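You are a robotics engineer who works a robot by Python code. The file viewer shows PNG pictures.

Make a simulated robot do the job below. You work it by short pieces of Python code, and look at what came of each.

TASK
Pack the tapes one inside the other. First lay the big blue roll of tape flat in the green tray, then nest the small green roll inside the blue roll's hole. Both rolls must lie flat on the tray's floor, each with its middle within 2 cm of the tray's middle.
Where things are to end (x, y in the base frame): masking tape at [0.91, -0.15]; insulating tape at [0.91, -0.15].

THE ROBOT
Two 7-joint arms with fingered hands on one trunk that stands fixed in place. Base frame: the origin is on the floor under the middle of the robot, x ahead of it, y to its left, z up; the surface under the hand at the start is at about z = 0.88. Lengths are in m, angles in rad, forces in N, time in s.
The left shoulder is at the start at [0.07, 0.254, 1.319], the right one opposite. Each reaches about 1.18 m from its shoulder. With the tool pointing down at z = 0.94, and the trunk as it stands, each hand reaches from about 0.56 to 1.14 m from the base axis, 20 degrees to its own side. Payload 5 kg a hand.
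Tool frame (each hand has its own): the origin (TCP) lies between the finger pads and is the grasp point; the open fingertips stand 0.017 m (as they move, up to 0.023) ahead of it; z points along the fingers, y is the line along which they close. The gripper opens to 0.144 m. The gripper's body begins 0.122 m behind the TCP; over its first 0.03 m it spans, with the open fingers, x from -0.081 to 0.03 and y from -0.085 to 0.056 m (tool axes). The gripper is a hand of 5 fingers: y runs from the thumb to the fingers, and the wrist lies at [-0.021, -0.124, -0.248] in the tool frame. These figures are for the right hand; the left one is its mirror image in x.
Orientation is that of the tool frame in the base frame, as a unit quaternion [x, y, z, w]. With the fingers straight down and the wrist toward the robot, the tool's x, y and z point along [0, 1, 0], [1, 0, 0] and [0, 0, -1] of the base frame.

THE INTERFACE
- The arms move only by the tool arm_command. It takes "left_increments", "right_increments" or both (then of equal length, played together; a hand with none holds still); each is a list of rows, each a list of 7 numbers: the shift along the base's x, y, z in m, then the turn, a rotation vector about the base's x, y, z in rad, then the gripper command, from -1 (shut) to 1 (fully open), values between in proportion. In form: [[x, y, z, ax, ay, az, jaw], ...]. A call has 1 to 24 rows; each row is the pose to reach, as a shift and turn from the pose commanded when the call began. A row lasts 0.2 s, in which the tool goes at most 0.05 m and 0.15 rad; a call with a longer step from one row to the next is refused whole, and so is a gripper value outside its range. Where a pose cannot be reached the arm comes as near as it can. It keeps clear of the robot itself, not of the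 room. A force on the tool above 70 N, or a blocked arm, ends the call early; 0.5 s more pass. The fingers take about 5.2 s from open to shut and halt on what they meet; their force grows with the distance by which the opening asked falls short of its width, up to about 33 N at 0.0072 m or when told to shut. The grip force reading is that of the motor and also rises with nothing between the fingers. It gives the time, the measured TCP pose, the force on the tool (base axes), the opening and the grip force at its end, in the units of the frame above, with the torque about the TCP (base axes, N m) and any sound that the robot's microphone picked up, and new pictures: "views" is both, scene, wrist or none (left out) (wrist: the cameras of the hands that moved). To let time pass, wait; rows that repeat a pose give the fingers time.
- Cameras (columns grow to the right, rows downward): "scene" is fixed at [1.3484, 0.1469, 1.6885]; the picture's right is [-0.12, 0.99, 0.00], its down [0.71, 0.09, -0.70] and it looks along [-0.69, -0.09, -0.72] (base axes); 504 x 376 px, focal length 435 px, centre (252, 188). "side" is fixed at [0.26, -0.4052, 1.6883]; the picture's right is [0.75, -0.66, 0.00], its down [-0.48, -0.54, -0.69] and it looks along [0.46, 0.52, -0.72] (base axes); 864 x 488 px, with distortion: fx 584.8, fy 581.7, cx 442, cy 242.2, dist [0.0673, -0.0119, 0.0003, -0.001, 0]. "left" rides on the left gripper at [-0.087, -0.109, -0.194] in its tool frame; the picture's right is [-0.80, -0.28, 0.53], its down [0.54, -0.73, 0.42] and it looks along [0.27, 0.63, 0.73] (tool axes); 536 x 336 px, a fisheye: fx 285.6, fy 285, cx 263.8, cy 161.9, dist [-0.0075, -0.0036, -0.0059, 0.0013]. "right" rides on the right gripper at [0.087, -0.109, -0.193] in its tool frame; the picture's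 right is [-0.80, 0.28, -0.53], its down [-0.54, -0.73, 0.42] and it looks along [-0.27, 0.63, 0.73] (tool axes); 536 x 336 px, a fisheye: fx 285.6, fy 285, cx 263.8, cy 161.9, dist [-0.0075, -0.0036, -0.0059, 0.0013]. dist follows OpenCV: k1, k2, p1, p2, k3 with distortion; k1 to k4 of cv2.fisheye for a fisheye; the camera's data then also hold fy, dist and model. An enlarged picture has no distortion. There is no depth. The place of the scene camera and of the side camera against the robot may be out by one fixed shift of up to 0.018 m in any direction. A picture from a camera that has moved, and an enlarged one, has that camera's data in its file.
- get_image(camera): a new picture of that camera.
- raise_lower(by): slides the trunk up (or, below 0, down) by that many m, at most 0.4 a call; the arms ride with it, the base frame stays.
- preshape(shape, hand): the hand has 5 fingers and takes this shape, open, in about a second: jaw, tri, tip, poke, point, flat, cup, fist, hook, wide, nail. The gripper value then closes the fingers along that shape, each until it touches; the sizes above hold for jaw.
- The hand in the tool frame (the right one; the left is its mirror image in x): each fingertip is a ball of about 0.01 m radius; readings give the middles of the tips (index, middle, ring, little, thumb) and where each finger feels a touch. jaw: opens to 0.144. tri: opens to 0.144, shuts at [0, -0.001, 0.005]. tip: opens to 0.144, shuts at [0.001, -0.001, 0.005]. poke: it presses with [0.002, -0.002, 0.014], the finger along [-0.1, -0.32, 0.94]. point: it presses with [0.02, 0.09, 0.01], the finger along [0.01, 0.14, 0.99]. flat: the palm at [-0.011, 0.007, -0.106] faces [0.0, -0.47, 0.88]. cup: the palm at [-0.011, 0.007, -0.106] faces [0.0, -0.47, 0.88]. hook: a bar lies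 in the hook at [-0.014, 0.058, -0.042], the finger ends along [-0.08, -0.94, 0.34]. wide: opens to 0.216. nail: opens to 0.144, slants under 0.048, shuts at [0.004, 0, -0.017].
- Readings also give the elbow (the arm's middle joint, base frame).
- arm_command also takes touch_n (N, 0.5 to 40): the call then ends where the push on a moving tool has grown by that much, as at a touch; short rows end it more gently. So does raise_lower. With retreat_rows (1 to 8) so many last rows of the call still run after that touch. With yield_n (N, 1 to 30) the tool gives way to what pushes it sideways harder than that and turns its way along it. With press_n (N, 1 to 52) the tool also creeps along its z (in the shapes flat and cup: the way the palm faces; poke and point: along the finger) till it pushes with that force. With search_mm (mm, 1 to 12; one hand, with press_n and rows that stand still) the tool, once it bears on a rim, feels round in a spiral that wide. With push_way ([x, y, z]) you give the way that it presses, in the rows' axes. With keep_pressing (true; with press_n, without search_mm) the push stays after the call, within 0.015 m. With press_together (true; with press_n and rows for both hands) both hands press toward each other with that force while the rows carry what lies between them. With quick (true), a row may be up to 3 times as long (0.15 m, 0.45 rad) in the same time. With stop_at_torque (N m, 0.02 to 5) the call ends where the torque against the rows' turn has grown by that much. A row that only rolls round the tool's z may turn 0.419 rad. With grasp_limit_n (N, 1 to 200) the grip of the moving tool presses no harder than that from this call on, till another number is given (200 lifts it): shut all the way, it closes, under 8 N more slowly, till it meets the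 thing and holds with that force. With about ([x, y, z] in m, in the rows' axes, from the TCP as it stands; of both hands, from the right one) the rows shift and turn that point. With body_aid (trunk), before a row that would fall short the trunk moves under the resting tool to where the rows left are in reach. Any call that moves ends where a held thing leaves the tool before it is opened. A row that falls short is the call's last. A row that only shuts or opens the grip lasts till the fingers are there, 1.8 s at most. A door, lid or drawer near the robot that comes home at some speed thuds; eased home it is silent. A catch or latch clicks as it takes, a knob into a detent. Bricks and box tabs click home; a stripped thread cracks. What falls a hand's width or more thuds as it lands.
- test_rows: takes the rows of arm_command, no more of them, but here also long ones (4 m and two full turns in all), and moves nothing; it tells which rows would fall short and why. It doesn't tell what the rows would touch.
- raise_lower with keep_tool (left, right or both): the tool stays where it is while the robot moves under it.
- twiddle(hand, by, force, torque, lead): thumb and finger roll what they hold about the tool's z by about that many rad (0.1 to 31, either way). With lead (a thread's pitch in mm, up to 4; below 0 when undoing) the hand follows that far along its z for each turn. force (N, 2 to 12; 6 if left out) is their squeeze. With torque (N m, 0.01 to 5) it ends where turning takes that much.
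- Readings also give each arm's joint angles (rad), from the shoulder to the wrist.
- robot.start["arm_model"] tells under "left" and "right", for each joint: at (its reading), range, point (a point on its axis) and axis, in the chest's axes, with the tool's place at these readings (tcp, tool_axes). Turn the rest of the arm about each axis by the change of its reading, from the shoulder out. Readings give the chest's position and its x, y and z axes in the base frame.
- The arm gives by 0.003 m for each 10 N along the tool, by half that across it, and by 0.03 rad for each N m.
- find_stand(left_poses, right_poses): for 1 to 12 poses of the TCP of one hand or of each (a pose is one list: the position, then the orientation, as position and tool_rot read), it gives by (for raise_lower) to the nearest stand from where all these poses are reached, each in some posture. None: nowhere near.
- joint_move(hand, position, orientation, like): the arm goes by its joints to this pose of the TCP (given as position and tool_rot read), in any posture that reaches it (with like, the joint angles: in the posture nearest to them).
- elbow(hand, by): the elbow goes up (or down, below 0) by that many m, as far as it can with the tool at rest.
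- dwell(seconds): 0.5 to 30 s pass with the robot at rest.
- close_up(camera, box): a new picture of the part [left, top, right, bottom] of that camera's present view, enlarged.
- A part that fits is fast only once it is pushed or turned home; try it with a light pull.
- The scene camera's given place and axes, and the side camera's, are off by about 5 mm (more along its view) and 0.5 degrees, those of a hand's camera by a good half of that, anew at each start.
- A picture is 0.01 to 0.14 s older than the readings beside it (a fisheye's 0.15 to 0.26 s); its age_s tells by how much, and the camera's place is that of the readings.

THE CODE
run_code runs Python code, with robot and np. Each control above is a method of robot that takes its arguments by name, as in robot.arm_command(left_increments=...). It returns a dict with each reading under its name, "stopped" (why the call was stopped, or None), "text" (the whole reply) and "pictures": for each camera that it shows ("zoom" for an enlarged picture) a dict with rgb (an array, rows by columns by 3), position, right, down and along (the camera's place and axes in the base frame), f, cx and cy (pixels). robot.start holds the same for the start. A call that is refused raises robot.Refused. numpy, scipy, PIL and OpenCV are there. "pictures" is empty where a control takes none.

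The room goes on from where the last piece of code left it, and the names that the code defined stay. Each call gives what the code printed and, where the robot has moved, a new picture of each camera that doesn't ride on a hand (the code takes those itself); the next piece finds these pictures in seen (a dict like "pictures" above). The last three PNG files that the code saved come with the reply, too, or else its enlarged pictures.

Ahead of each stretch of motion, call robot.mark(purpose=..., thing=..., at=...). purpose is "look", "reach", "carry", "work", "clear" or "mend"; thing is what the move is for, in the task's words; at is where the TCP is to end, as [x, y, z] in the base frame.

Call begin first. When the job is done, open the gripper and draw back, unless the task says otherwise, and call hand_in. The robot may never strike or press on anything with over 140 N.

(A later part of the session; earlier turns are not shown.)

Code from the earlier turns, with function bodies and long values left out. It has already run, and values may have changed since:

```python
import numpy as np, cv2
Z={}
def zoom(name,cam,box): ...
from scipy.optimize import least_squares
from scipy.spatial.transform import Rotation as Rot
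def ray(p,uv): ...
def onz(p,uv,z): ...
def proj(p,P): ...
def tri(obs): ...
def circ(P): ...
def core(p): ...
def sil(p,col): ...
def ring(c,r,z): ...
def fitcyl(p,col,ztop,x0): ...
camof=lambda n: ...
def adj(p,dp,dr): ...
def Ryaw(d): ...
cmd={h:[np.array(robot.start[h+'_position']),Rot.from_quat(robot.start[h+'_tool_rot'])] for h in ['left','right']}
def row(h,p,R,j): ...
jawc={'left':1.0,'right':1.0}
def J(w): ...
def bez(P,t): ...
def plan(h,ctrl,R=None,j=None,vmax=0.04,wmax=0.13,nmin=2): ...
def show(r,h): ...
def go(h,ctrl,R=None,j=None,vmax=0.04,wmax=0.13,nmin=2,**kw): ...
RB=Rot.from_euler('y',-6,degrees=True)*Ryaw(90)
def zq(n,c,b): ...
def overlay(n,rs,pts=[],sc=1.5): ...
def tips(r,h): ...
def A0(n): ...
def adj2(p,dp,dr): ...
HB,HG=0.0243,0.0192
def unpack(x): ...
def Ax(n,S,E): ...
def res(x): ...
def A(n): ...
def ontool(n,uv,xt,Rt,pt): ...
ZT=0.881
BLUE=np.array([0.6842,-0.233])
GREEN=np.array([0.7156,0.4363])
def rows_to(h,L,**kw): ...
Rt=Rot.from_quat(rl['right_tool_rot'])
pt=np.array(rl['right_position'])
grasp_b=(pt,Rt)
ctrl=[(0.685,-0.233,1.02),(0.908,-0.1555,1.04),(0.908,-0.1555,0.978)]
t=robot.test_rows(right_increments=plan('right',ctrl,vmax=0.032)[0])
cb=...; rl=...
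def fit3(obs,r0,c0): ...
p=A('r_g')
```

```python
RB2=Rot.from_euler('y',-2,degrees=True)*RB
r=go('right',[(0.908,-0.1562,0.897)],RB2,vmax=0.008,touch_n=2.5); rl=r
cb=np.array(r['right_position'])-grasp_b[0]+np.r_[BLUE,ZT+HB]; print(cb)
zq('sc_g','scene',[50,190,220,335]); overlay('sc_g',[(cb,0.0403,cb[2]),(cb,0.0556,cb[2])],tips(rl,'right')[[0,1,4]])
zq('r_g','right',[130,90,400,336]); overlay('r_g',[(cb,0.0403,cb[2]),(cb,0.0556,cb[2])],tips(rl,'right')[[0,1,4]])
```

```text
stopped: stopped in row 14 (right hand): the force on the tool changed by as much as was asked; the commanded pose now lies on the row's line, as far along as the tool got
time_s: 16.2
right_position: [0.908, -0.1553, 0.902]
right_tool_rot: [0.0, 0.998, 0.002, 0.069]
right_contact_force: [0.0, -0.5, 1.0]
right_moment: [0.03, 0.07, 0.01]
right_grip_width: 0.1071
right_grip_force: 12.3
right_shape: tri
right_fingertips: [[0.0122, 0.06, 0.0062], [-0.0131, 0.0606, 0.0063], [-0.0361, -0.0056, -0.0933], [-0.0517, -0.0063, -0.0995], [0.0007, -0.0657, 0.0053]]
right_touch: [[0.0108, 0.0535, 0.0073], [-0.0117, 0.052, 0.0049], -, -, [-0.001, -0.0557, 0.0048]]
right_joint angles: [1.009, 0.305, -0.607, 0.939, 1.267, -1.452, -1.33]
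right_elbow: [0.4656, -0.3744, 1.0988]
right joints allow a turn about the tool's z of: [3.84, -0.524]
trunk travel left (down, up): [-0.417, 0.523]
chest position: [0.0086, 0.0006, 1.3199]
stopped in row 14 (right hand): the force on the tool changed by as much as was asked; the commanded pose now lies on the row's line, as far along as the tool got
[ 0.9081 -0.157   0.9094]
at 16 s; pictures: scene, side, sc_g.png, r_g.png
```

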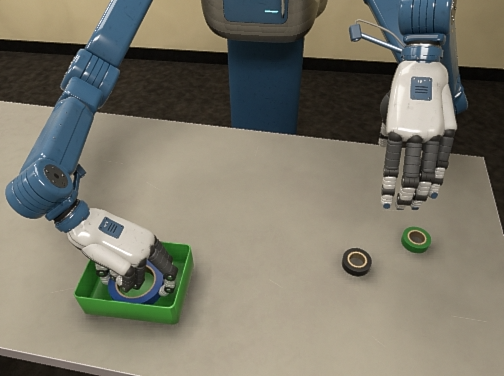

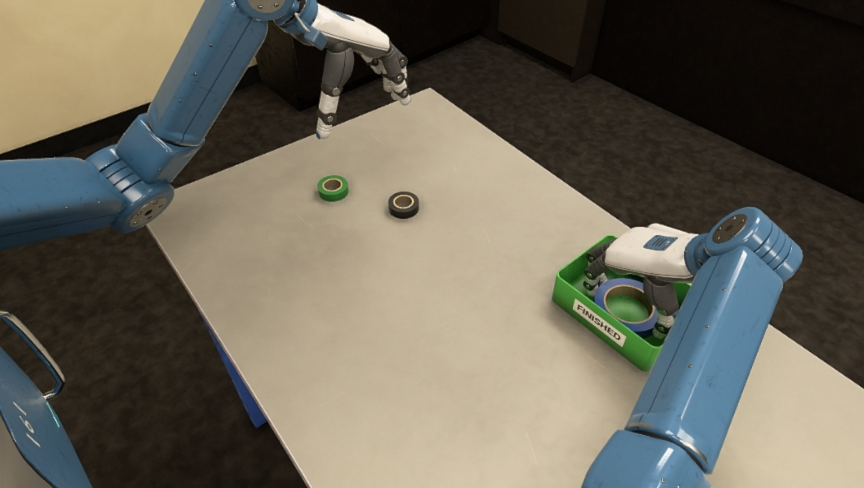

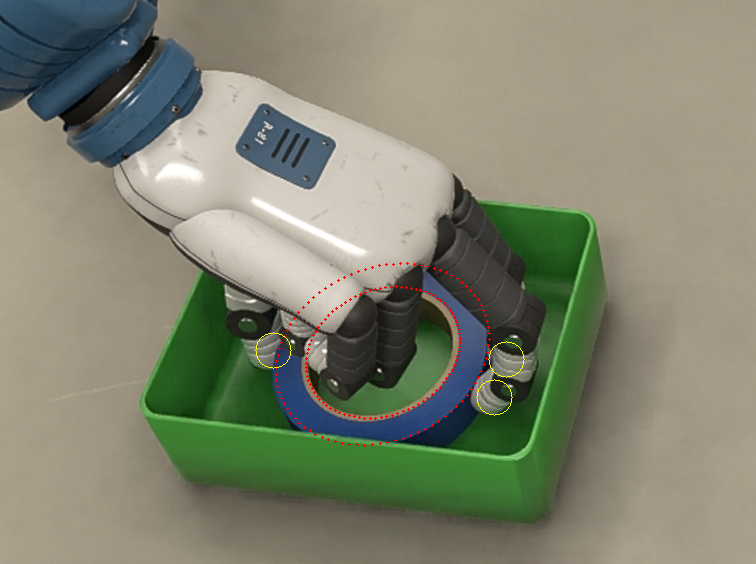

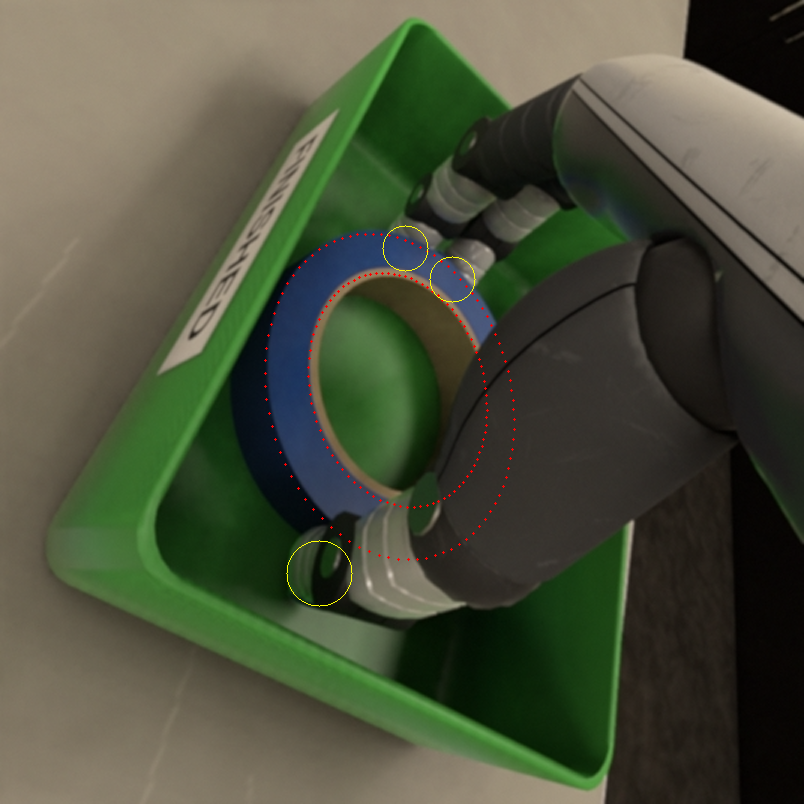

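```python
robot.mark(purpose='clear',thing='big blue roll of tape',at=[0.84,-0.38,1.06])
p_,R_=cmd['right']
r=rows_to('right',[(p_,R_,J(0.120))])
print('----')
if 'right_touch' not in r or all(not isinstance(t,(list,np.ndarray)) for t in r['right_touch']):
    ctrl=[(p_[0],p_[1],1.0),(p_[0],p_[1],1.04),(p_[0],p_[1],1.07),(0.84,-0.38,1.06)]
    rows=plan('right',ctrl,vmax=0.035)[0]; print(np.array(rows)[:,:3]+p_)
    r=go('right',ctrl,vmax=0.035); rl=r
    zq('sc_in','scene',[60,220,210,335]); zq('sd_in','side',[540,225,720,380])
```

```text
stopped: None
time_s: 17.7
right_position: [0.9079, -0.1553, 0.9015]
right_tool_rot: [-0.001, 0.998, 0.001, 0.07]
right_contact_force: [0.5, -0.4, 0.4]
right_mean force: [0.19, -0.05, 0.53]
right_moment: [-0.04, 0.02, -0.01]
right_grip_width: 0.1224
right_grip_force: 0.0
right_shape: tri
right_fingertips: [[0.0118, 0.0702, 0.0066], [-0.0133, 0.0698, 0.0062], [-0.036, -0.0103, -0.0815], [-0.0525, -0.011, -0.0892], [-0.0002, -0.072, 0.006]]
right_joint angles: [1.009, 0.305, -0.607, 0.941, 1.265, -1.452, -1.328]
right_elbow: [0.4656, -0.3744, 1.0988]
right joints allow a turn about the tool's z of: [3.84, -0.524]
trunk travel left (down, up): [-0.417, 0.523]
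chest position: [0.0086, 0.0007, 1.3199]
----
[[ 0.908  -0.1553  0.907 ]
 [ 0.908  -0.1553  0.9218]
 [ 0.908  -0.1554  0.9464]
 [ 0.9078 -0.1561  0.9794]
 [ 0.9063 -0.1609  1.013 ]
 [ 0.9006 -0.1797  1.0402]
 [ 0.8915 -0.2097  1.0531]
 [ 0.8818 -0.2419  1.0587]
 [ 0.8719 -0.2745  1.061 ]
 [ 0.8621 -0.3071  1.0617]
 [ 0.8526 -0.3385  1.0614]
 [ 0.8455 -0.3617  1.0607]
 [ 0.8414 -0.3755  1.0602]
 [ 0.84   -0.38    1.06  ]]
stopped: None
time_s: 21.5
right_position: [0.8402, -0.3803, 1.0615]
right_tool_rot: [0.0, 0.998, 0.002, 0.07]
right_contact_force: [0.4, -0.7, 0.4]
right_moment: [-0.01, -0.01, 0.02]
right_grip_width: 0.1221
right_grip_force: 0.0
right_shape: tri
right_fingertips: [[0.0118, 0.0702, 0.0066], [-0.0133, 0.0698, 0.0062], [-0.0341, -0.0097, -0.0793], [-0.052, -0.012, -0.0883], [-0.0002, -0.072, 0.006]]
right_joint angles: [1.04, 0.634, -0.45, 1.164, 1.442, -1.758, -1.314]
right_elbow: [0.4212, -0.5198, 1.1535]
right joints allow a turn about the tool's z of: [2.618, -1.745]
trunk travel left (down, up): [-0.417, 0.523]
chest position: [0.0087, -0.0003, 1.318]
at 22 s; pictures: scene, side, sc_in.png, sd_in.png
```

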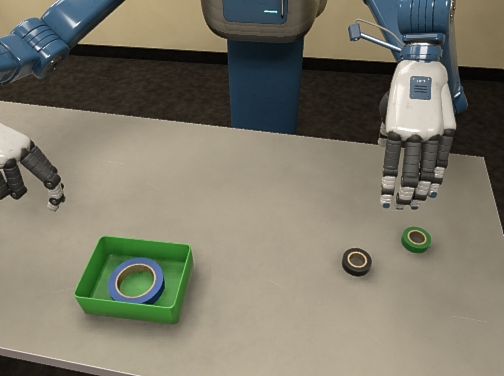

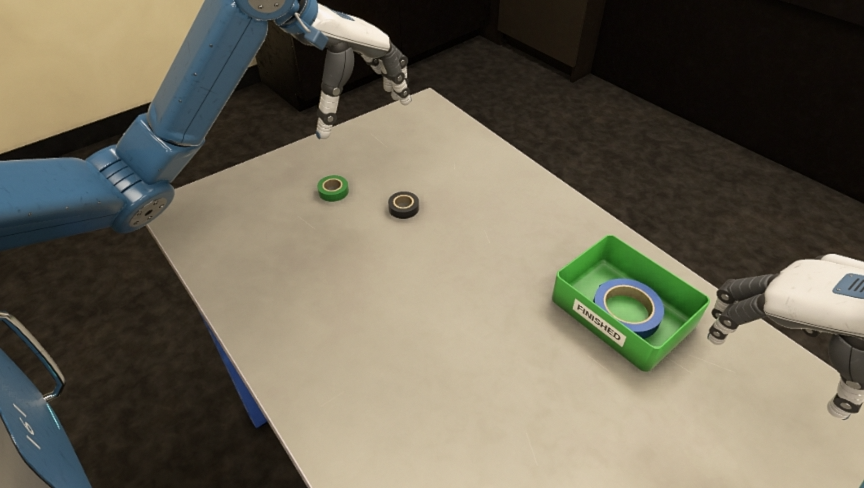

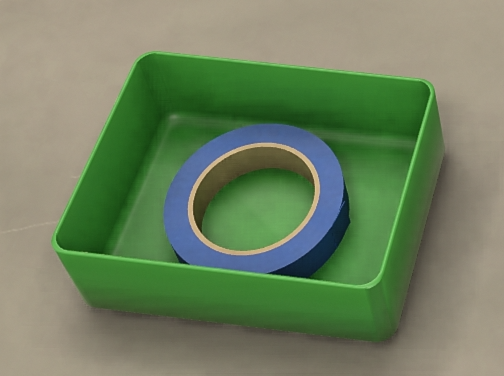

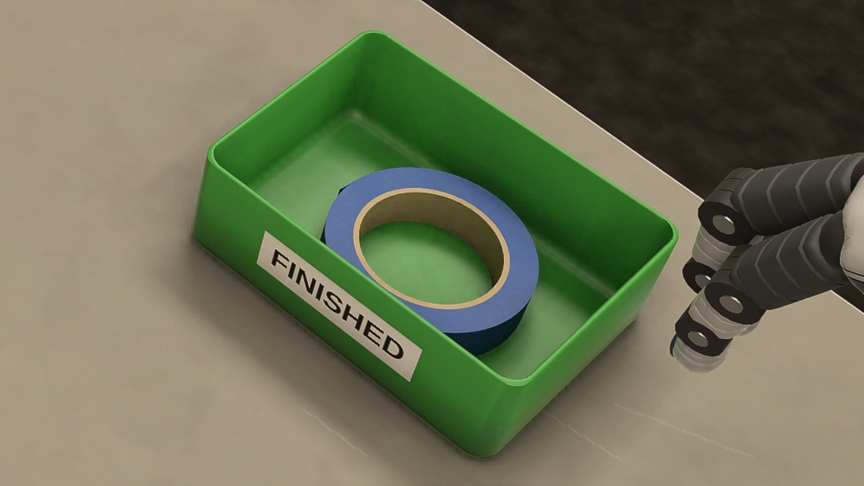

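```python
zq('sc_b3','scene',[98,250,176,312]); zq('sd_b3','side',[585,270,675,345])
B3,c_=fit3([('sc_b3',core(Z['sc_b3'])[0][::6]),('sd_b3',core(Z['sd_b3'])[0][::6])],0.0404,[0.908,-0.156,0.909]); print('blue',B3,c_)
for n in ['sc_b3','sd_b3']: print(n,[circ(onz(A(n),c,0.9085)) for c in core(Z[n])])
robot.mark(purpose='reach',thing='small green roll of tape',at=[0.716,0.436,0.903])
r=robot.preshape(shape='tri',hand='left')
RG=Ryaw(-45)
ctrl=[(*GREEN,1.04),(*GREEN,0.938)]
t=robot.test_rows(left_increments=plan('left',ctrl,RG,vmax=0.028)[0]); print(t['text'])
if 'every row is in reach' in t['text']:
    r=go('left',ctrl,RG,J(0.086),vmax=0.028); rl=r
    T=tips(rl,'left')[[0,1,4]]; rs=[(GREEN,0.0202,ZT+HG),(GREEN,0.0306,ZT+HG)]
    zq('sc_p','scene',[365,185,475,270]); overlay('sc_p',rs,T)
    zq('sd_p','side',[275,135,395,215]); overlay('sd_p',rs,T,1)
    zq('l_p','left',[190,140,360,310]); overlay('l_p',rs,T)
```

```text
blue [ 0.9088 -0.1578  0.9095 -0.0008 -0.0059] 0.31824798155461276
sc_b3 [(array([ 0.9084, -0.1585]), np.float64(0.04031226966914583), np.float64(0.00013092640537782098)), (array([ 0.9085, -0.1585]), np.float64(0.03824020215520793), np.float64(0.00014131345146352784))]
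sd_b3 [(array([ 0.9095, -0.1572]), np.float64(0.040517658428867766), np.float64(0.00010105072108213079)), (array([ 0.9094, -0.1572]), np.float64(0.03814705278733042), np.float64(0.00010463405686782698))]
every row is in reach
left fingertips at the last pose, as now bent (base frame): [[0.763, 0.371, 0.933], [0.782, 0.388, 0.932], [0.732, 0.47, 1.009], [0.742, 0.483, 1.02], [0.656, 0.496, 0.935]]
stopped: None
time_s: 25.8
left_position: [0.7143, 0.4373, 0.9405]
left_tool_rot: [0.922, 0.386, 0.0, 0.001]
left_contact_force: [0.1, -0.1, 0.3]
left_moment: [-0.01, 0.0, -0.01]
left_grip_width: 0.0856
left_grip_force: 0.0
left_shape: tri
left_fingertips: [[-0.012, 0.0535, 0.006], [0.012, 0.0537, 0.0045], [0.0356, -0.01, -0.0777], [0.0512, -0.0112, -0.0878], [0.0006, -0.0532, 0.0039]]
left_joint angles: [0.412, 0.787, -0.087, 1.707, 1.206, -1.457, -0.548]
left_elbow: [0.2302, 0.5856, 1.0269]
left joints allow a turn about the tool's z of: [2.618, -3.142]
trunk travel left (down, up): [-0.417, 0.523]
chest position: [0.0079, 0.0007, 1.3193]
at 26 s; pictures: scene, side, sc_p.png, sd_p.png, l_p.png
```

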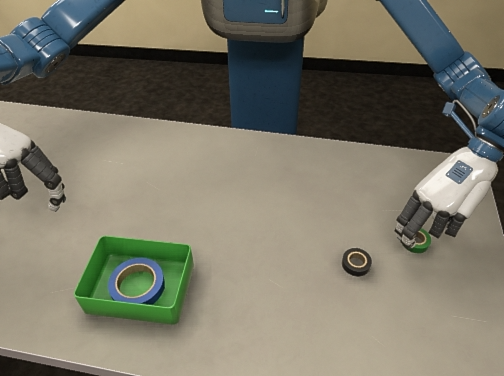

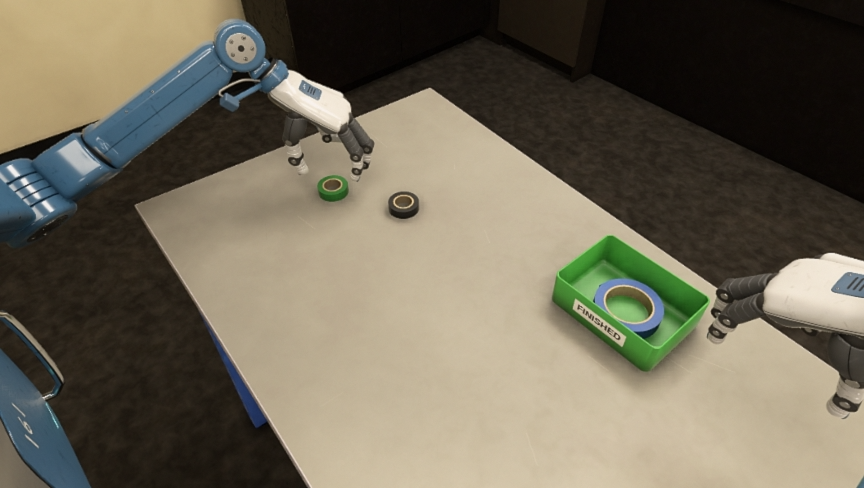

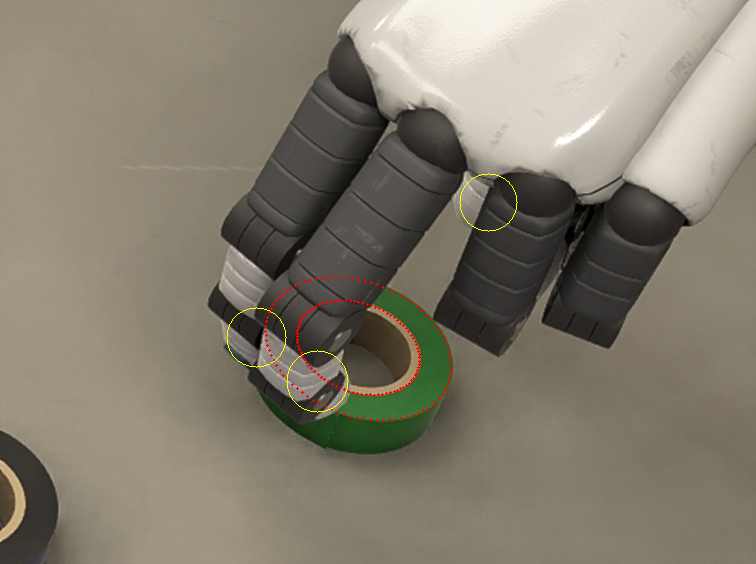

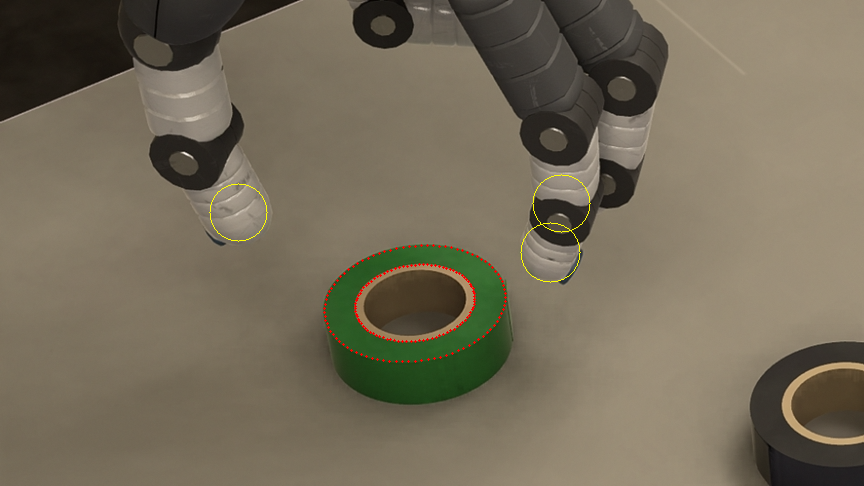

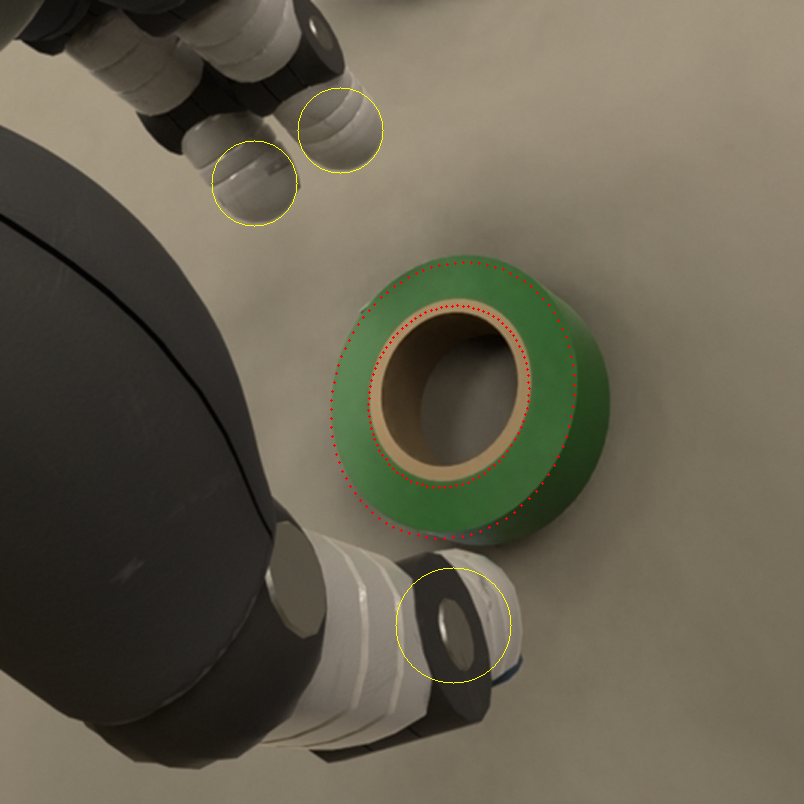

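```python
print([circ(onz(A('l_p'),c,ZT+HG)) for c in core(Z['l_p'])])
pg=(0.7160,0.4358,0.902)
r=go('left',[pg],j=J(0.076),vmax=0.012); rl=r
zq('sd_p','side',[295,160,375,215])
cs=[circ(onz(A('sd_p'),c,ZT+HG)) for c in core(Z['sd_p'])]; print(cs)
if np.linalg.norm(cs[0][0]-GREEN)<0.004:
    r=rows_to('left',[(pg,RG,J(0.048))],grasp_limit_n=8); rl=r
T=tips(rl,'left')[[0,1,4]]; print(T)
zq('sd_p','side',[275,145,395,225]); overlay('sd_p',rs,T,1)
zq('l_p','left',[190,140,360,310]); overlay('l_p',rs,T)
```

```text
[(array([0.7159, 0.4348]), np.float64(0.02004572968232872), np.float64(0.00010222109602193774)), (array([0.7158, 0.4348]), np.float64(0.017572226933697213), np.float64(0.00010249780139024605))]
stopped: None
time_s: 27.0
left_position: [0.7135, 0.4347, 0.9017]
left_tool_rot: [0.922, 0.386, -0.001, 0.001]
left_contact_force: [1.2, 0.3, 0.2]
left_moment: [0.02, -0.01, 0.02]
left_grip_width: 0.075
left_grip_force: 0.2
left_shape: tri
left_fingertips: [[-0.0122, 0.0477, 0.0064], [0.0123, 0.0479, 0.0051], [0.0356, -0.01, -0.0777], [0.0512, -0.0104, -0.0878], [0.0004, -0.0488, 0.0044]]
left_joint angles: [0.37, 0.771, -0.096, 1.679, 1.189, -1.405, -0.586]
left_elbow: [0.2271, 0.575, 1.0143]
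left joints allow a turn about the tool's z of: [2.618, -4.712]
trunk travel left (down, up): [-0.417, 0.523]
chest position: [0.0079, 0.0008, 1.3193]
[(array([0.7154, 0.4363]), np.float64(0.0188809199085259), np.float64(0.001172843761202088)), (array([0.7306, 0.4454]), np.float64(0.0009833230445957073), np.float64(0.00041275138511093066))]
stopped: None
time_s: 28.3
left_position: [0.7134, 0.4347, 0.9018]
left_tool_rot: [0.922, 0.386, 0.0, 0.001]
left_contact_force: [-0.5, 0.4, -0.3]
left_mean force: [-0.02, 0.09, -0.22]
left_moment: [-0.03, -0.04, -0.03]
left_grip_width: 0.0556
left_grip_force: 8.2
left_shape: tri
left_fingertips: [[-0.012, 0.0373, 0.0054], [0.0124, 0.0385, 0.0058], [0.035, -0.0103, -0.0853], [0.0511, -0.0098, -0.0944], [-0.0002, -0.0383, 0.004]]
left_touch: [[-0.0092, 0.0289, 0.0047], [0.0107, 0.0302, 0.0053], -, -, [0.0009, -0.0298, 0.0043]]
left_joint angles: [0.368, 0.771, -0.096, 1.681, 1.189, -1.405, -0.586]
left_elbow: [0.2241, 0.5781, 1.0174]
left joints allow a turn about the tool's z of: [2.618, -4.712]
trunk travel left (down, up): [-0.417, 0.523]
chest position: [0.008, 0.0007, 1.3193]
[[0.7316 0.4    0.8965]
 [0.7495 0.4165 0.8961]
 [0.686  0.4614 0.8977]]
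at 28 s; pictures: scene, side, sd_p.png, l_p.png
```

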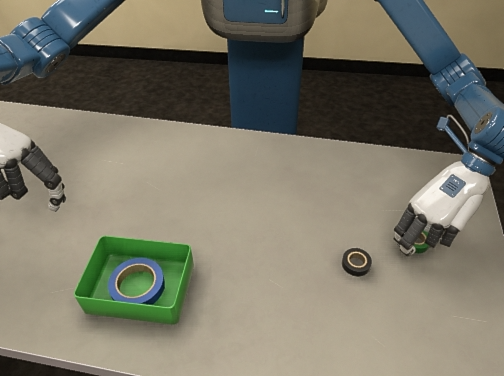

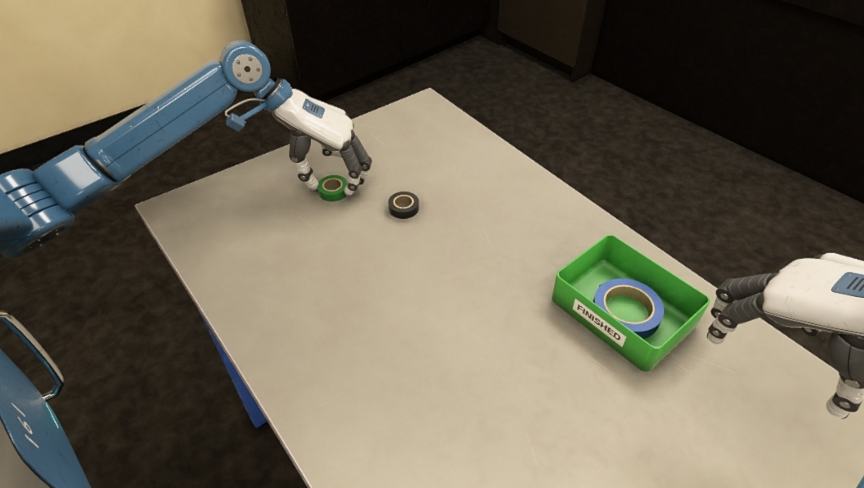

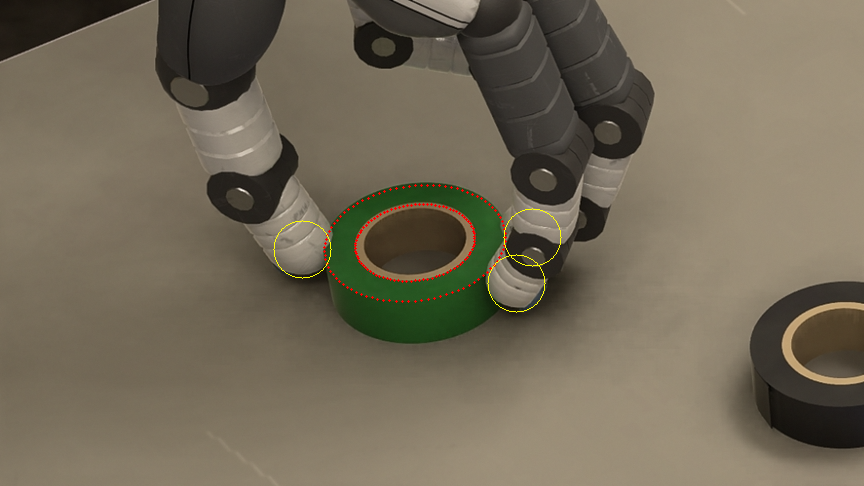

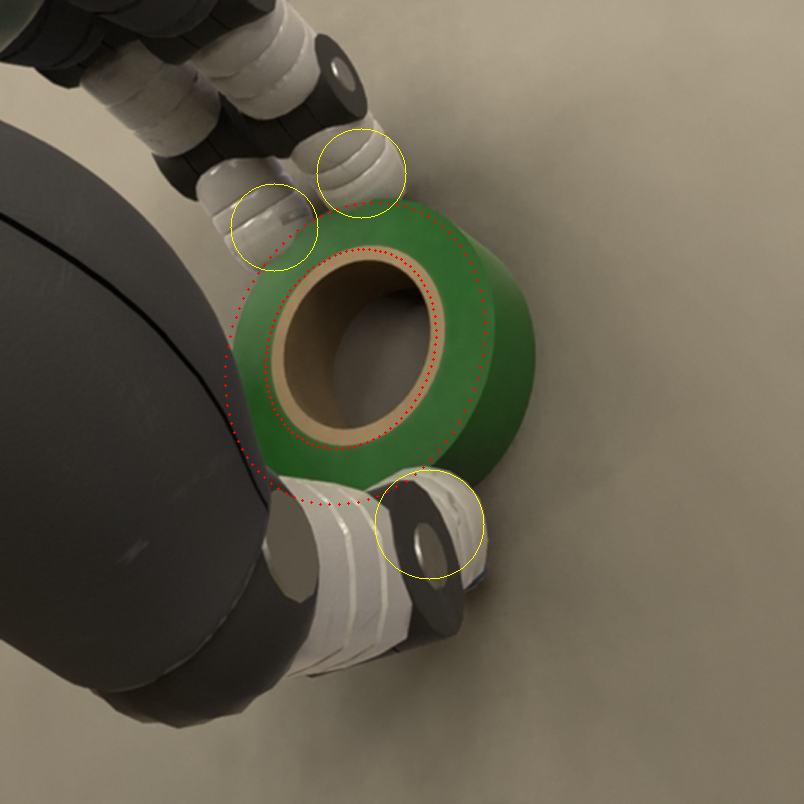

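```python
grasp_g=(np.array(rl['left_position']),Rot.from_quat(rl['left_tool_rot']))
HOLE=np.array([0.9089,-0.1577])
robot.mark(purpose='carry',thing='small green roll of tape',at=[0.909,-0.158,0.923])
RG2=Ryaw(-55)
ctrl=[(0.716,0.4358,1.04),(0.74,0.36,1.03),(*HOLE,1.04),(*HOLE,1.04),(*HOLE,0.97)]
rows=plan('left',ctrl,RG2,vmax=0.045)[0]; print(np.array(rows)[:,:3]+cmd['left'][0])
t=robot.test_rows(left_increments=rows); print(t['text'])
t2=robot.test_rows(left_increments=rows[1::2]+[rows[-1],row('left',(*HOLE,0.918),RG2,-0.3)]); print(t2['text'])
if 'every row is in reach' in t['text'] and 'every row is in reach' in t2['text']:
    r=go('left',ctrl,RG2,vmax=0.045); rl=r
    T=tips(rl,'left')[[0,1,4]]; cg=np.array(r['left_position'])+[0,0,-0.0016]
    rs=[(cg,0.0202,cg[2]),(cg,0.0306,cg[2]),(HOLE,0.0404,0.909)]
    zq('sc_q','scene',[85,215,205,320]); overlay('sc_q',rs,T)
    zq('sd_q','side',[570,240,700,345]); overlay('sd_q',rs,T,1)
    zq('l_q','left',[200,140,380,320]); overlay('l_q',rs,T)
```

```text
[[ 0.716   0.4358  0.9062]
 [ 0.7162  0.4353  0.9183]
 [ 0.7171  0.4324  0.9381]
 [ 0.7205  0.4217  0.9635]
 [ 0.7287  0.3963  0.9871]
 [ 0.7409  0.3587  1.0032]
 [ 0.754   0.3183  1.013 ]
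 [ 0.7673  0.2773  1.0194]
 [ 0.7807  0.236   1.0239]
 [ 0.7942  0.1946  1.027 ]
 [ 0.8077  0.1532  1.0291]
 [ 0.8211  0.1117  1.0305]
 [ 0.8346  0.0702  1.0311]
 [ 0.8482  0.0287  1.0311]
 [ 0.8617 -0.0128  1.0301]
 [ 0.8752 -0.0542  1.028 ]
 [ 0.8883 -0.0944  1.0238]
 [ 0.899  -0.1274  1.0164]
 [ 0.9064 -0.15    1.0032]
 [ 0.9087 -0.1571  0.9854]
 [ 0.9089 -0.1577  0.9738]
 [ 0.9089 -0.1577  0.97  ]]
every row is in reach
left fingertips at the last pose, as now bent (base frame): [[0.919, -0.194, 0.965], [0.939, -0.181, 0.965], [0.931, -0.129, 1.056], [0.944, -0.12, 1.066], [0.886, -0.126, 0.966]]
every row is in reach
left fingertips at the last pose, as now bent (base frame): [[0.919, -0.194, 0.913], [0.939, -0.181, 0.913], [0.931, -0.129, 1.004], [0.944, -0.12, 1.014], [0.886, -0.126, 0.914]]
stopped: None
time_s: 33.9
left_position: [0.9096, -0.1563, 0.9709]
left_tool_rot: [0.954, 0.301, 0.0, 0.001]
left_contact_force: [-0.1, 1.4, -0.9]
left_moment: [-0.01, 0.02, -0.06]
left_grip_width: 0.0545
left_grip_force: 7.9
left_shape: tri
left_fingertips: [[-0.012, 0.0371, 0.0063], [0.0124, 0.0385, 0.0058], [0.0351, -0.007, -0.0934], [0.0521, -0.0083, -0.0997], [-0.0002, -0.0383, 0.004]]
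left_touch: [[-0.0107, 0.0288, 0.0054], [0.0106, 0.0302, 0.0049], -, -, [0.0009, -0.0301, 0.0036]]
left_joint angles: [1.169, -0.005, -0.929, 0.934, 1.005, -1.15, -0.253]
left_elbow: [0.5088, 0.2251, 1.1541]
left joints allow a turn about the tool's z of: [0.524, -1.745]
trunk travel left (down, up): [-0.417, 0.523]
chest position: [0.0094, -0.0036, 1.319]
at 34 s; pictures: scene, side, sc_q.png, sd_q.png, l_q.png
```

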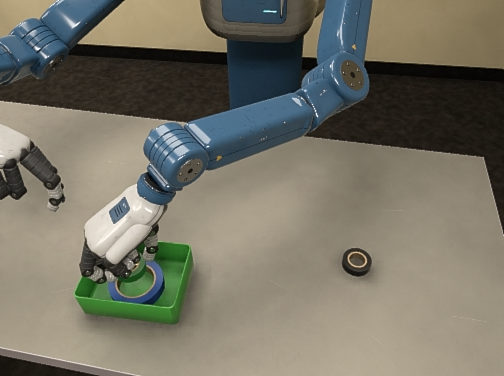

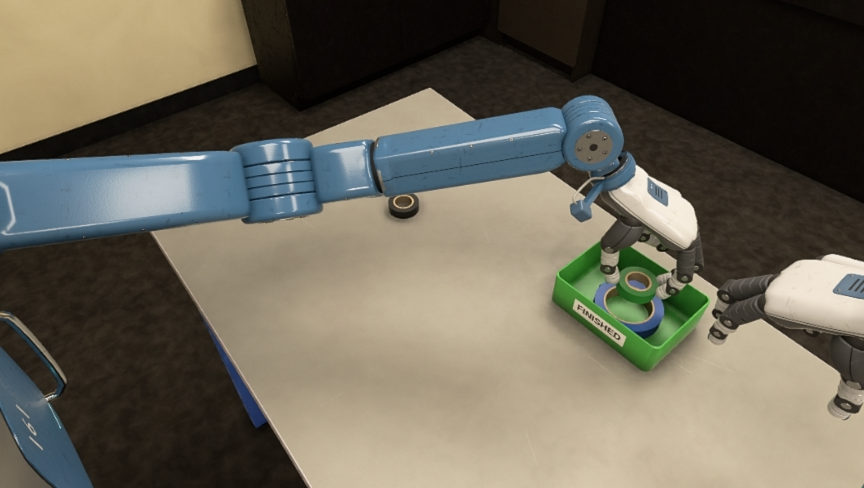

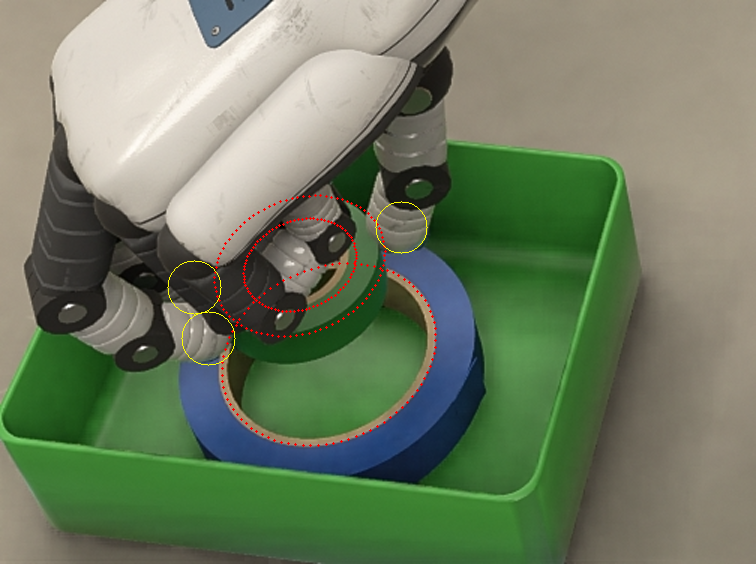

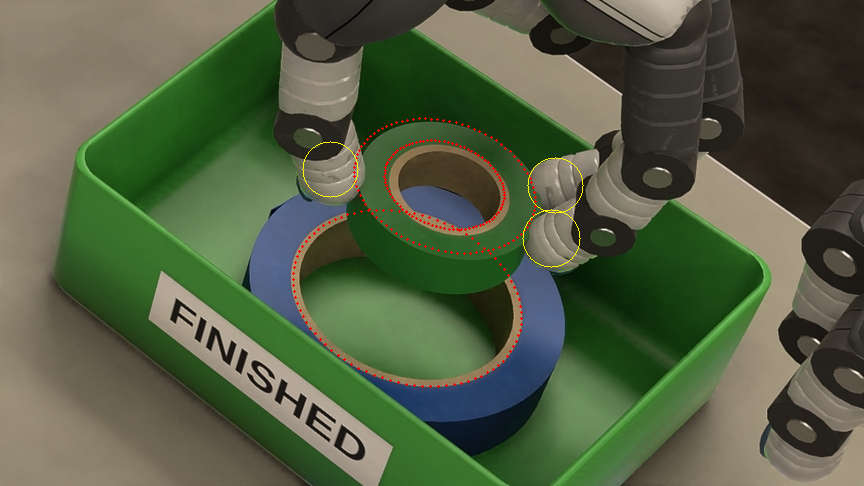

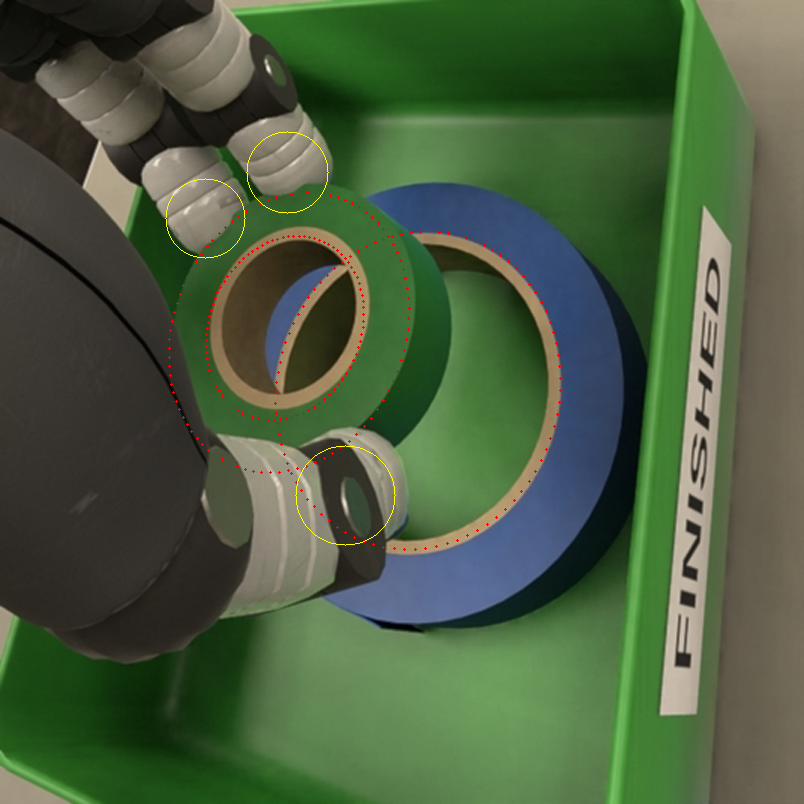

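```python
g_l=np.array([(300,226),(262,235),(228,268),(212,320),(217,370),(245,401),(280,409),(325,392),(358,352),(370,303),(358,256),(332,232)])/1.5
g_s=np.array([(440,144),(410,150),(393,166),(390,187),(400,210),(425,229),(460,236),(490,228),(506,210),(508,190),(495,165),(470,149)])
G3,c_=fit3([('l_q',g_l),('sd_q',g_s)],0.0202,cg); print(G3,c_, 'rel TCP',G3[:3]-rl['left_position'])
b_l=np.array([(430,233),(480,242),(525,277),(553,330),(561,390),(551,450),(515,510),(460,545),(410,555),(276,375),(295,315),(325,279)])/1.5
print(circ(onz(A('l_q'),b_l,0.909)))
```

```text
[ 0.9089 -0.1588  0.9693 -0.0624 -0.0012] 0.45801133208264405 rel TCP [-0.0007 -0.0025 -0.0016]
(array([ 0.9087, -0.1568]), np.float64(0.04099892542940956), np.float64(0.00031828814682366614))
at 34 s; pictures: none, as the robot has not moved
```

```python
r=go('left',[(0.9093,-0.1553,0.919)],vmax=0.006,touch_n=2); rl=r
T=tips(rl,'left')[[0,1,4]]; print(T); cg=np.array(r['left_position'])+[-0.0007,-0.0025,-0.0016]
rs=[(cg,0.0202,cg[2]),(HOLE,0.0404,0.909)]
zq('sc_q','scene',[85,225,205,320]); overlay('sc_q',rs,T)
zq('sd_q','side',[580,260,690,345]); overlay('sd_q',rs,T,1)
zq('l_q','left',[200,140,380,320]); overlay('l_q',rs,T)
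```

```text
stopped: stopped in row 11 (left hand): the force on the tool changed by as much as was asked; the commanded pose now lies on the row's line, as far along as the tool got
time_s: 36.8
left_position: [0.9071, -0.1556, 0.9263]
left_tool_rot: [0.954, 0.3, -0.002, 0.0]
left_contact_force: [1.1, 0.0, 2.2]
left_moment: [0.04, 0.04, -0.01]
left_grip_width: 0.0538
left_grip_force: 8.0
left_shape: tri
left_fingertips: [[-0.012, 0.0371, 0.0063], [0.0121, 0.0376, 0.0061], [0.0354, -0.0055, -0.0928], [0.0521, -0.0083, -0.0997], [-0.0013, -0.0379, 0.0039]]
left_touch: [[-0.0112, 0.031, 0.0081], [0.0109, 0.0299, 0.0065], -, -, [0.0005, -0.0304, 0.0043]]
left_joint angles: [1.124, -0.014, -0.932, 0.899, 0.991, -1.1, -0.29]
left_elbow: [0.5003, 0.2216, 1.1369]
left joints allow a turn about the tool's z of: [0.349, -1.745]
trunk travel left (down, up): [-0.417, 0.523]
chest position: [0.0092, -0.0036, 1.319]
stopped in row 11 (left hand): the force on the tool changed by as much as was asked; the commanded pose now lies on the row's line, as far along as the tool got
[[ 0.9185 -0.1929  0.92  ]
 [ 0.9385 -0.1795  0.9201]
 [ 0.8843 -0.1253  0.9225]]
at 37 s; pictures: scene, side, sc_q.png, sd_q.png, l_q.png
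```

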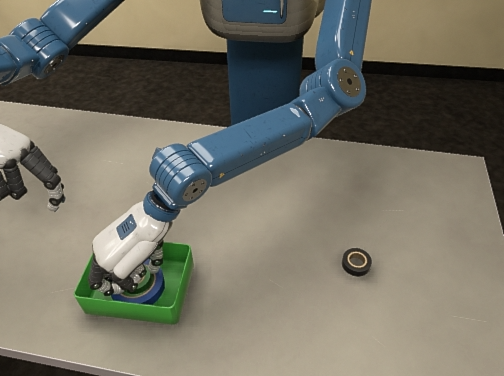

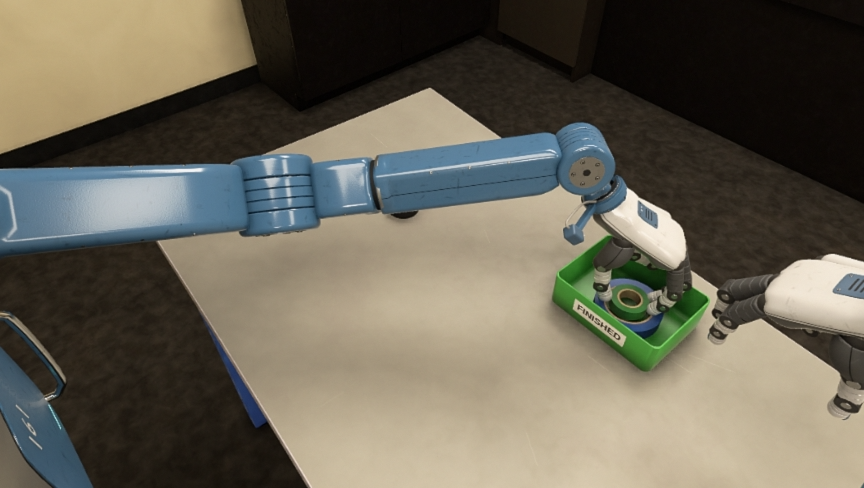

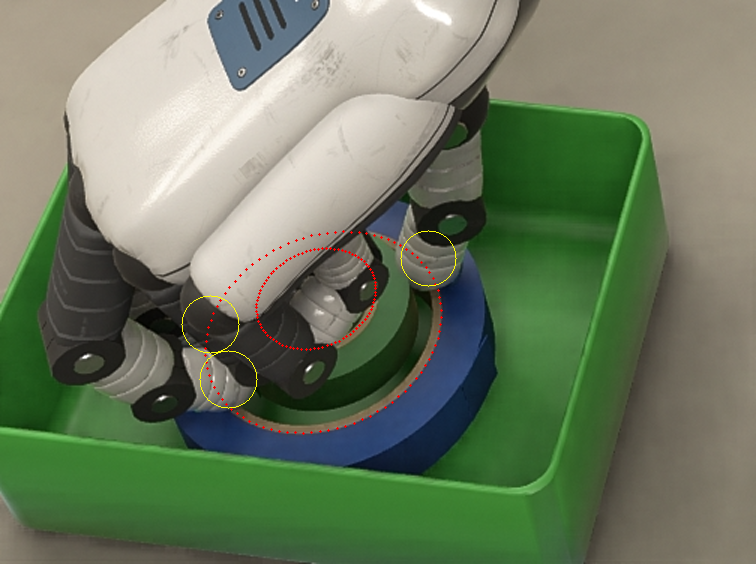

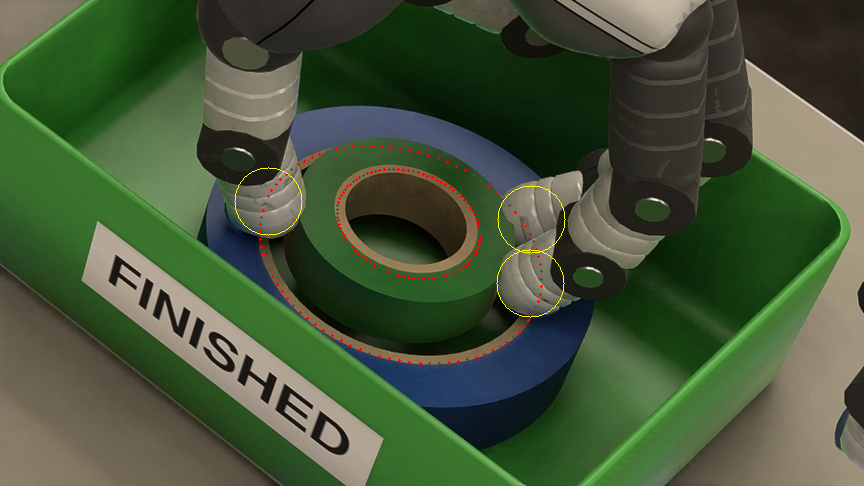

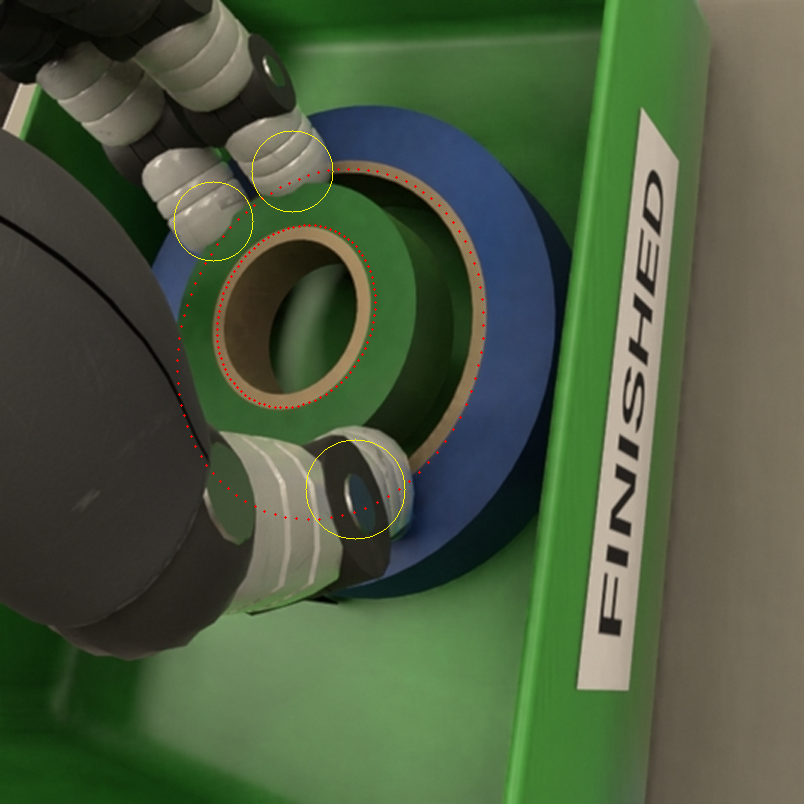

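```python
robot.mark(purpose='clear',thing='small green roll of tape',at=[0.84,0.06,1.07])
p_,R_=cmd['left']; p_=p_+[0,0,0.0015]
r=rows_to('left',[(p_,R_,J(0.048)),(p_,R_,J(0.069))]); rl=r
zq('sd_q','side',[580,260,690,345])
zq('l_q','left',[200,140,380,320])
```

```text
stopped: None
time_s: 38.6
left_position: [0.9083, -0.1545, 0.927]
left_tool_rot: [0.954, 0.3, -0.001, 0.0]
left_contact_force: [-0.2, -0.3, -0.2]
left_moment: [0.0, 0.0, 0.03]
left_grip_width: 0.069
left_grip_force: 0.1
left_shape: tri
left_fingertips: [[-0.012, 0.0443, 0.0059], [0.0118, 0.0445, 0.0047], [0.0342, -0.0099, -0.0793], [0.0527, -0.0119, -0.0881], [0.0003, -0.046, 0.0044]]
left_joint angles: [1.126, -0.012, -0.93, 0.901, 0.991, -1.101, -0.29]
left_elbow: [0.5003, 0.2216, 1.1369]
left joints allow a turn about the tool's z of: [0.349, -1.745]
trunk travel left (down, up): [-0.417, 0.523]
chest position: [0.0093, -0.0037, 1.319]
at 39 s; pictures: scene, side, sd_q.png, l_q.png
```

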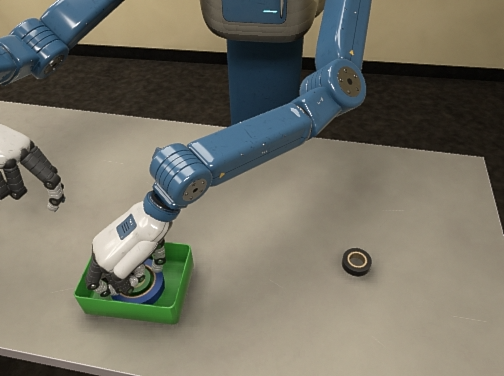

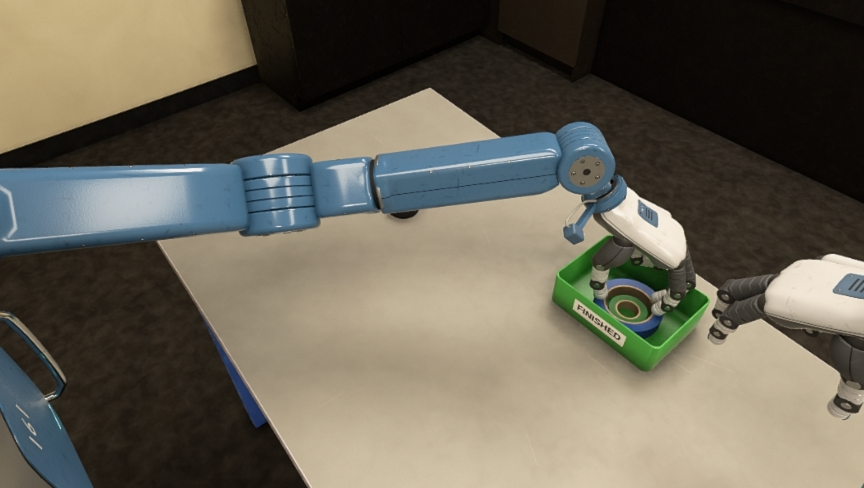

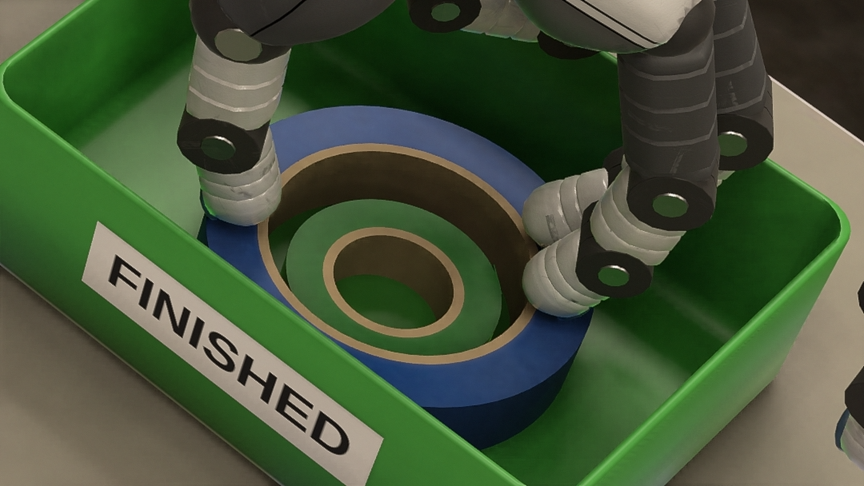

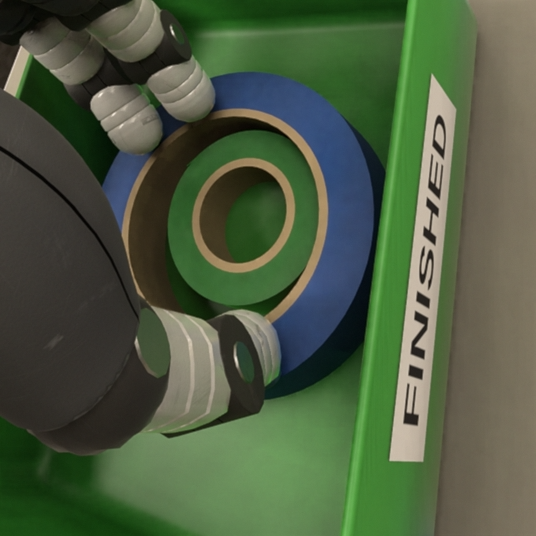

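```python
p_,R_=cmd['left']
ctrl=[(p_[0],p_[1],1.0),(p_[0],p_[1],1.04),(p_[0],p_[1],1.07),(0.84,0.06,1.07)]
rows,pe,Re,_=plan('left',ctrl,vmax=0.035)
j0=jawc['left']
for i,rw in enumerate(rows): rw[6]=float(j0+(J(0.12)-j0)*np.clip((i-3)/(len(rows)-4),0,1))
r=robot.arm_command(left_increments=rows); show(r,'left'); cmd['left']=[pe,Re]
zq('sc_k','scene',[327,237,387,287]); print('black',circ(onz(A('sc_k'),core(Z['sc_k'])[0],ZT+HG)))
zq('sc_t','scene',[60,220,210,335])
zq('sc_f','scene',[98,250,176,312]); zq('sd_f','side',[585,270,675,345])
def cores(p):
    hsv=cv2.cvtColor(p['rgb'],cv2.COLOR_RGB2HSV)
    m=((hsv[...,0]>8)&(hsv[...,0]<28)&(hsv[...,1]>60)&(hsv[...,2]>130)).astype(np.uint8)
    cs,h=cv2.findContours(m,cv2.RETR_CCOMP,cv2.CHAIN_APPROX_NONE)
    return [c.reshape(-1,2).astype(float) for c in sorted(cs,key=cv2.contourArea,reverse=True)[:4]]
a,b=cores(Z['sc_f']),cores(Z['sd_f'])
print('blue',fit3([('sc_f',a[0][::5]),('sd_f',b[0][::5])],0.0404,[0.908,-0.156,0.909]))
print('green',fit3([('sc_f',a[2][::5]),('sd_f',b[2][::5])],0.0202,[0.908,-0.156,0.904]))
```

```text
stopped: None
time_s: 41.7
left_position: [0.8409, 0.0601, 1.0719]
left_tool_rot: [0.953, 0.302, 0.0, 0.001]
left_contact_force: [0.4, -0.3, -0.6]
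left_moment: [-0.02, 0.02, 0.01]
left_grip_width: 0.1185
left_grip_force: 0.0
left_shape: tri
left_fingertips: [[-0.0131, 0.0687, 0.0058], [0.0133, 0.0695, 0.0057], [0.0342, -0.0099, -0.0793], [0.0504, -0.0108, -0.0884], [0.0, -0.0697, 0.0037]]
left_joint angles: [1.094, 0.412, -0.771, 1.48, 1.14, -1.417, -0.192]
left_elbow: [0.4718, 0.4185, 1.1395]
left joints allow a turn about the tool's z of: [1.571, -3.316]
trunk travel left (down, up): [-0.417, 0.523]
chest position: [0.0095, -0.0015, 1.3188]
black (array([0.7936, 0.2997]), np.float64(0.020200242113705986), np.float64(0.00011614324948045026))
blue (array([ 0.9087, -0.1579,  0.9095, -0.0023, -0.0032]), np.float64(0.34589813529391744))
green (array([ 0.9029, -0.1617,  0.9036,  0.0007, -0.0065]), np.float64(0.3905323550053346))
at 42 s; pictures: scene, side, sc_t.png, sc_f.png, sd_f.png
```

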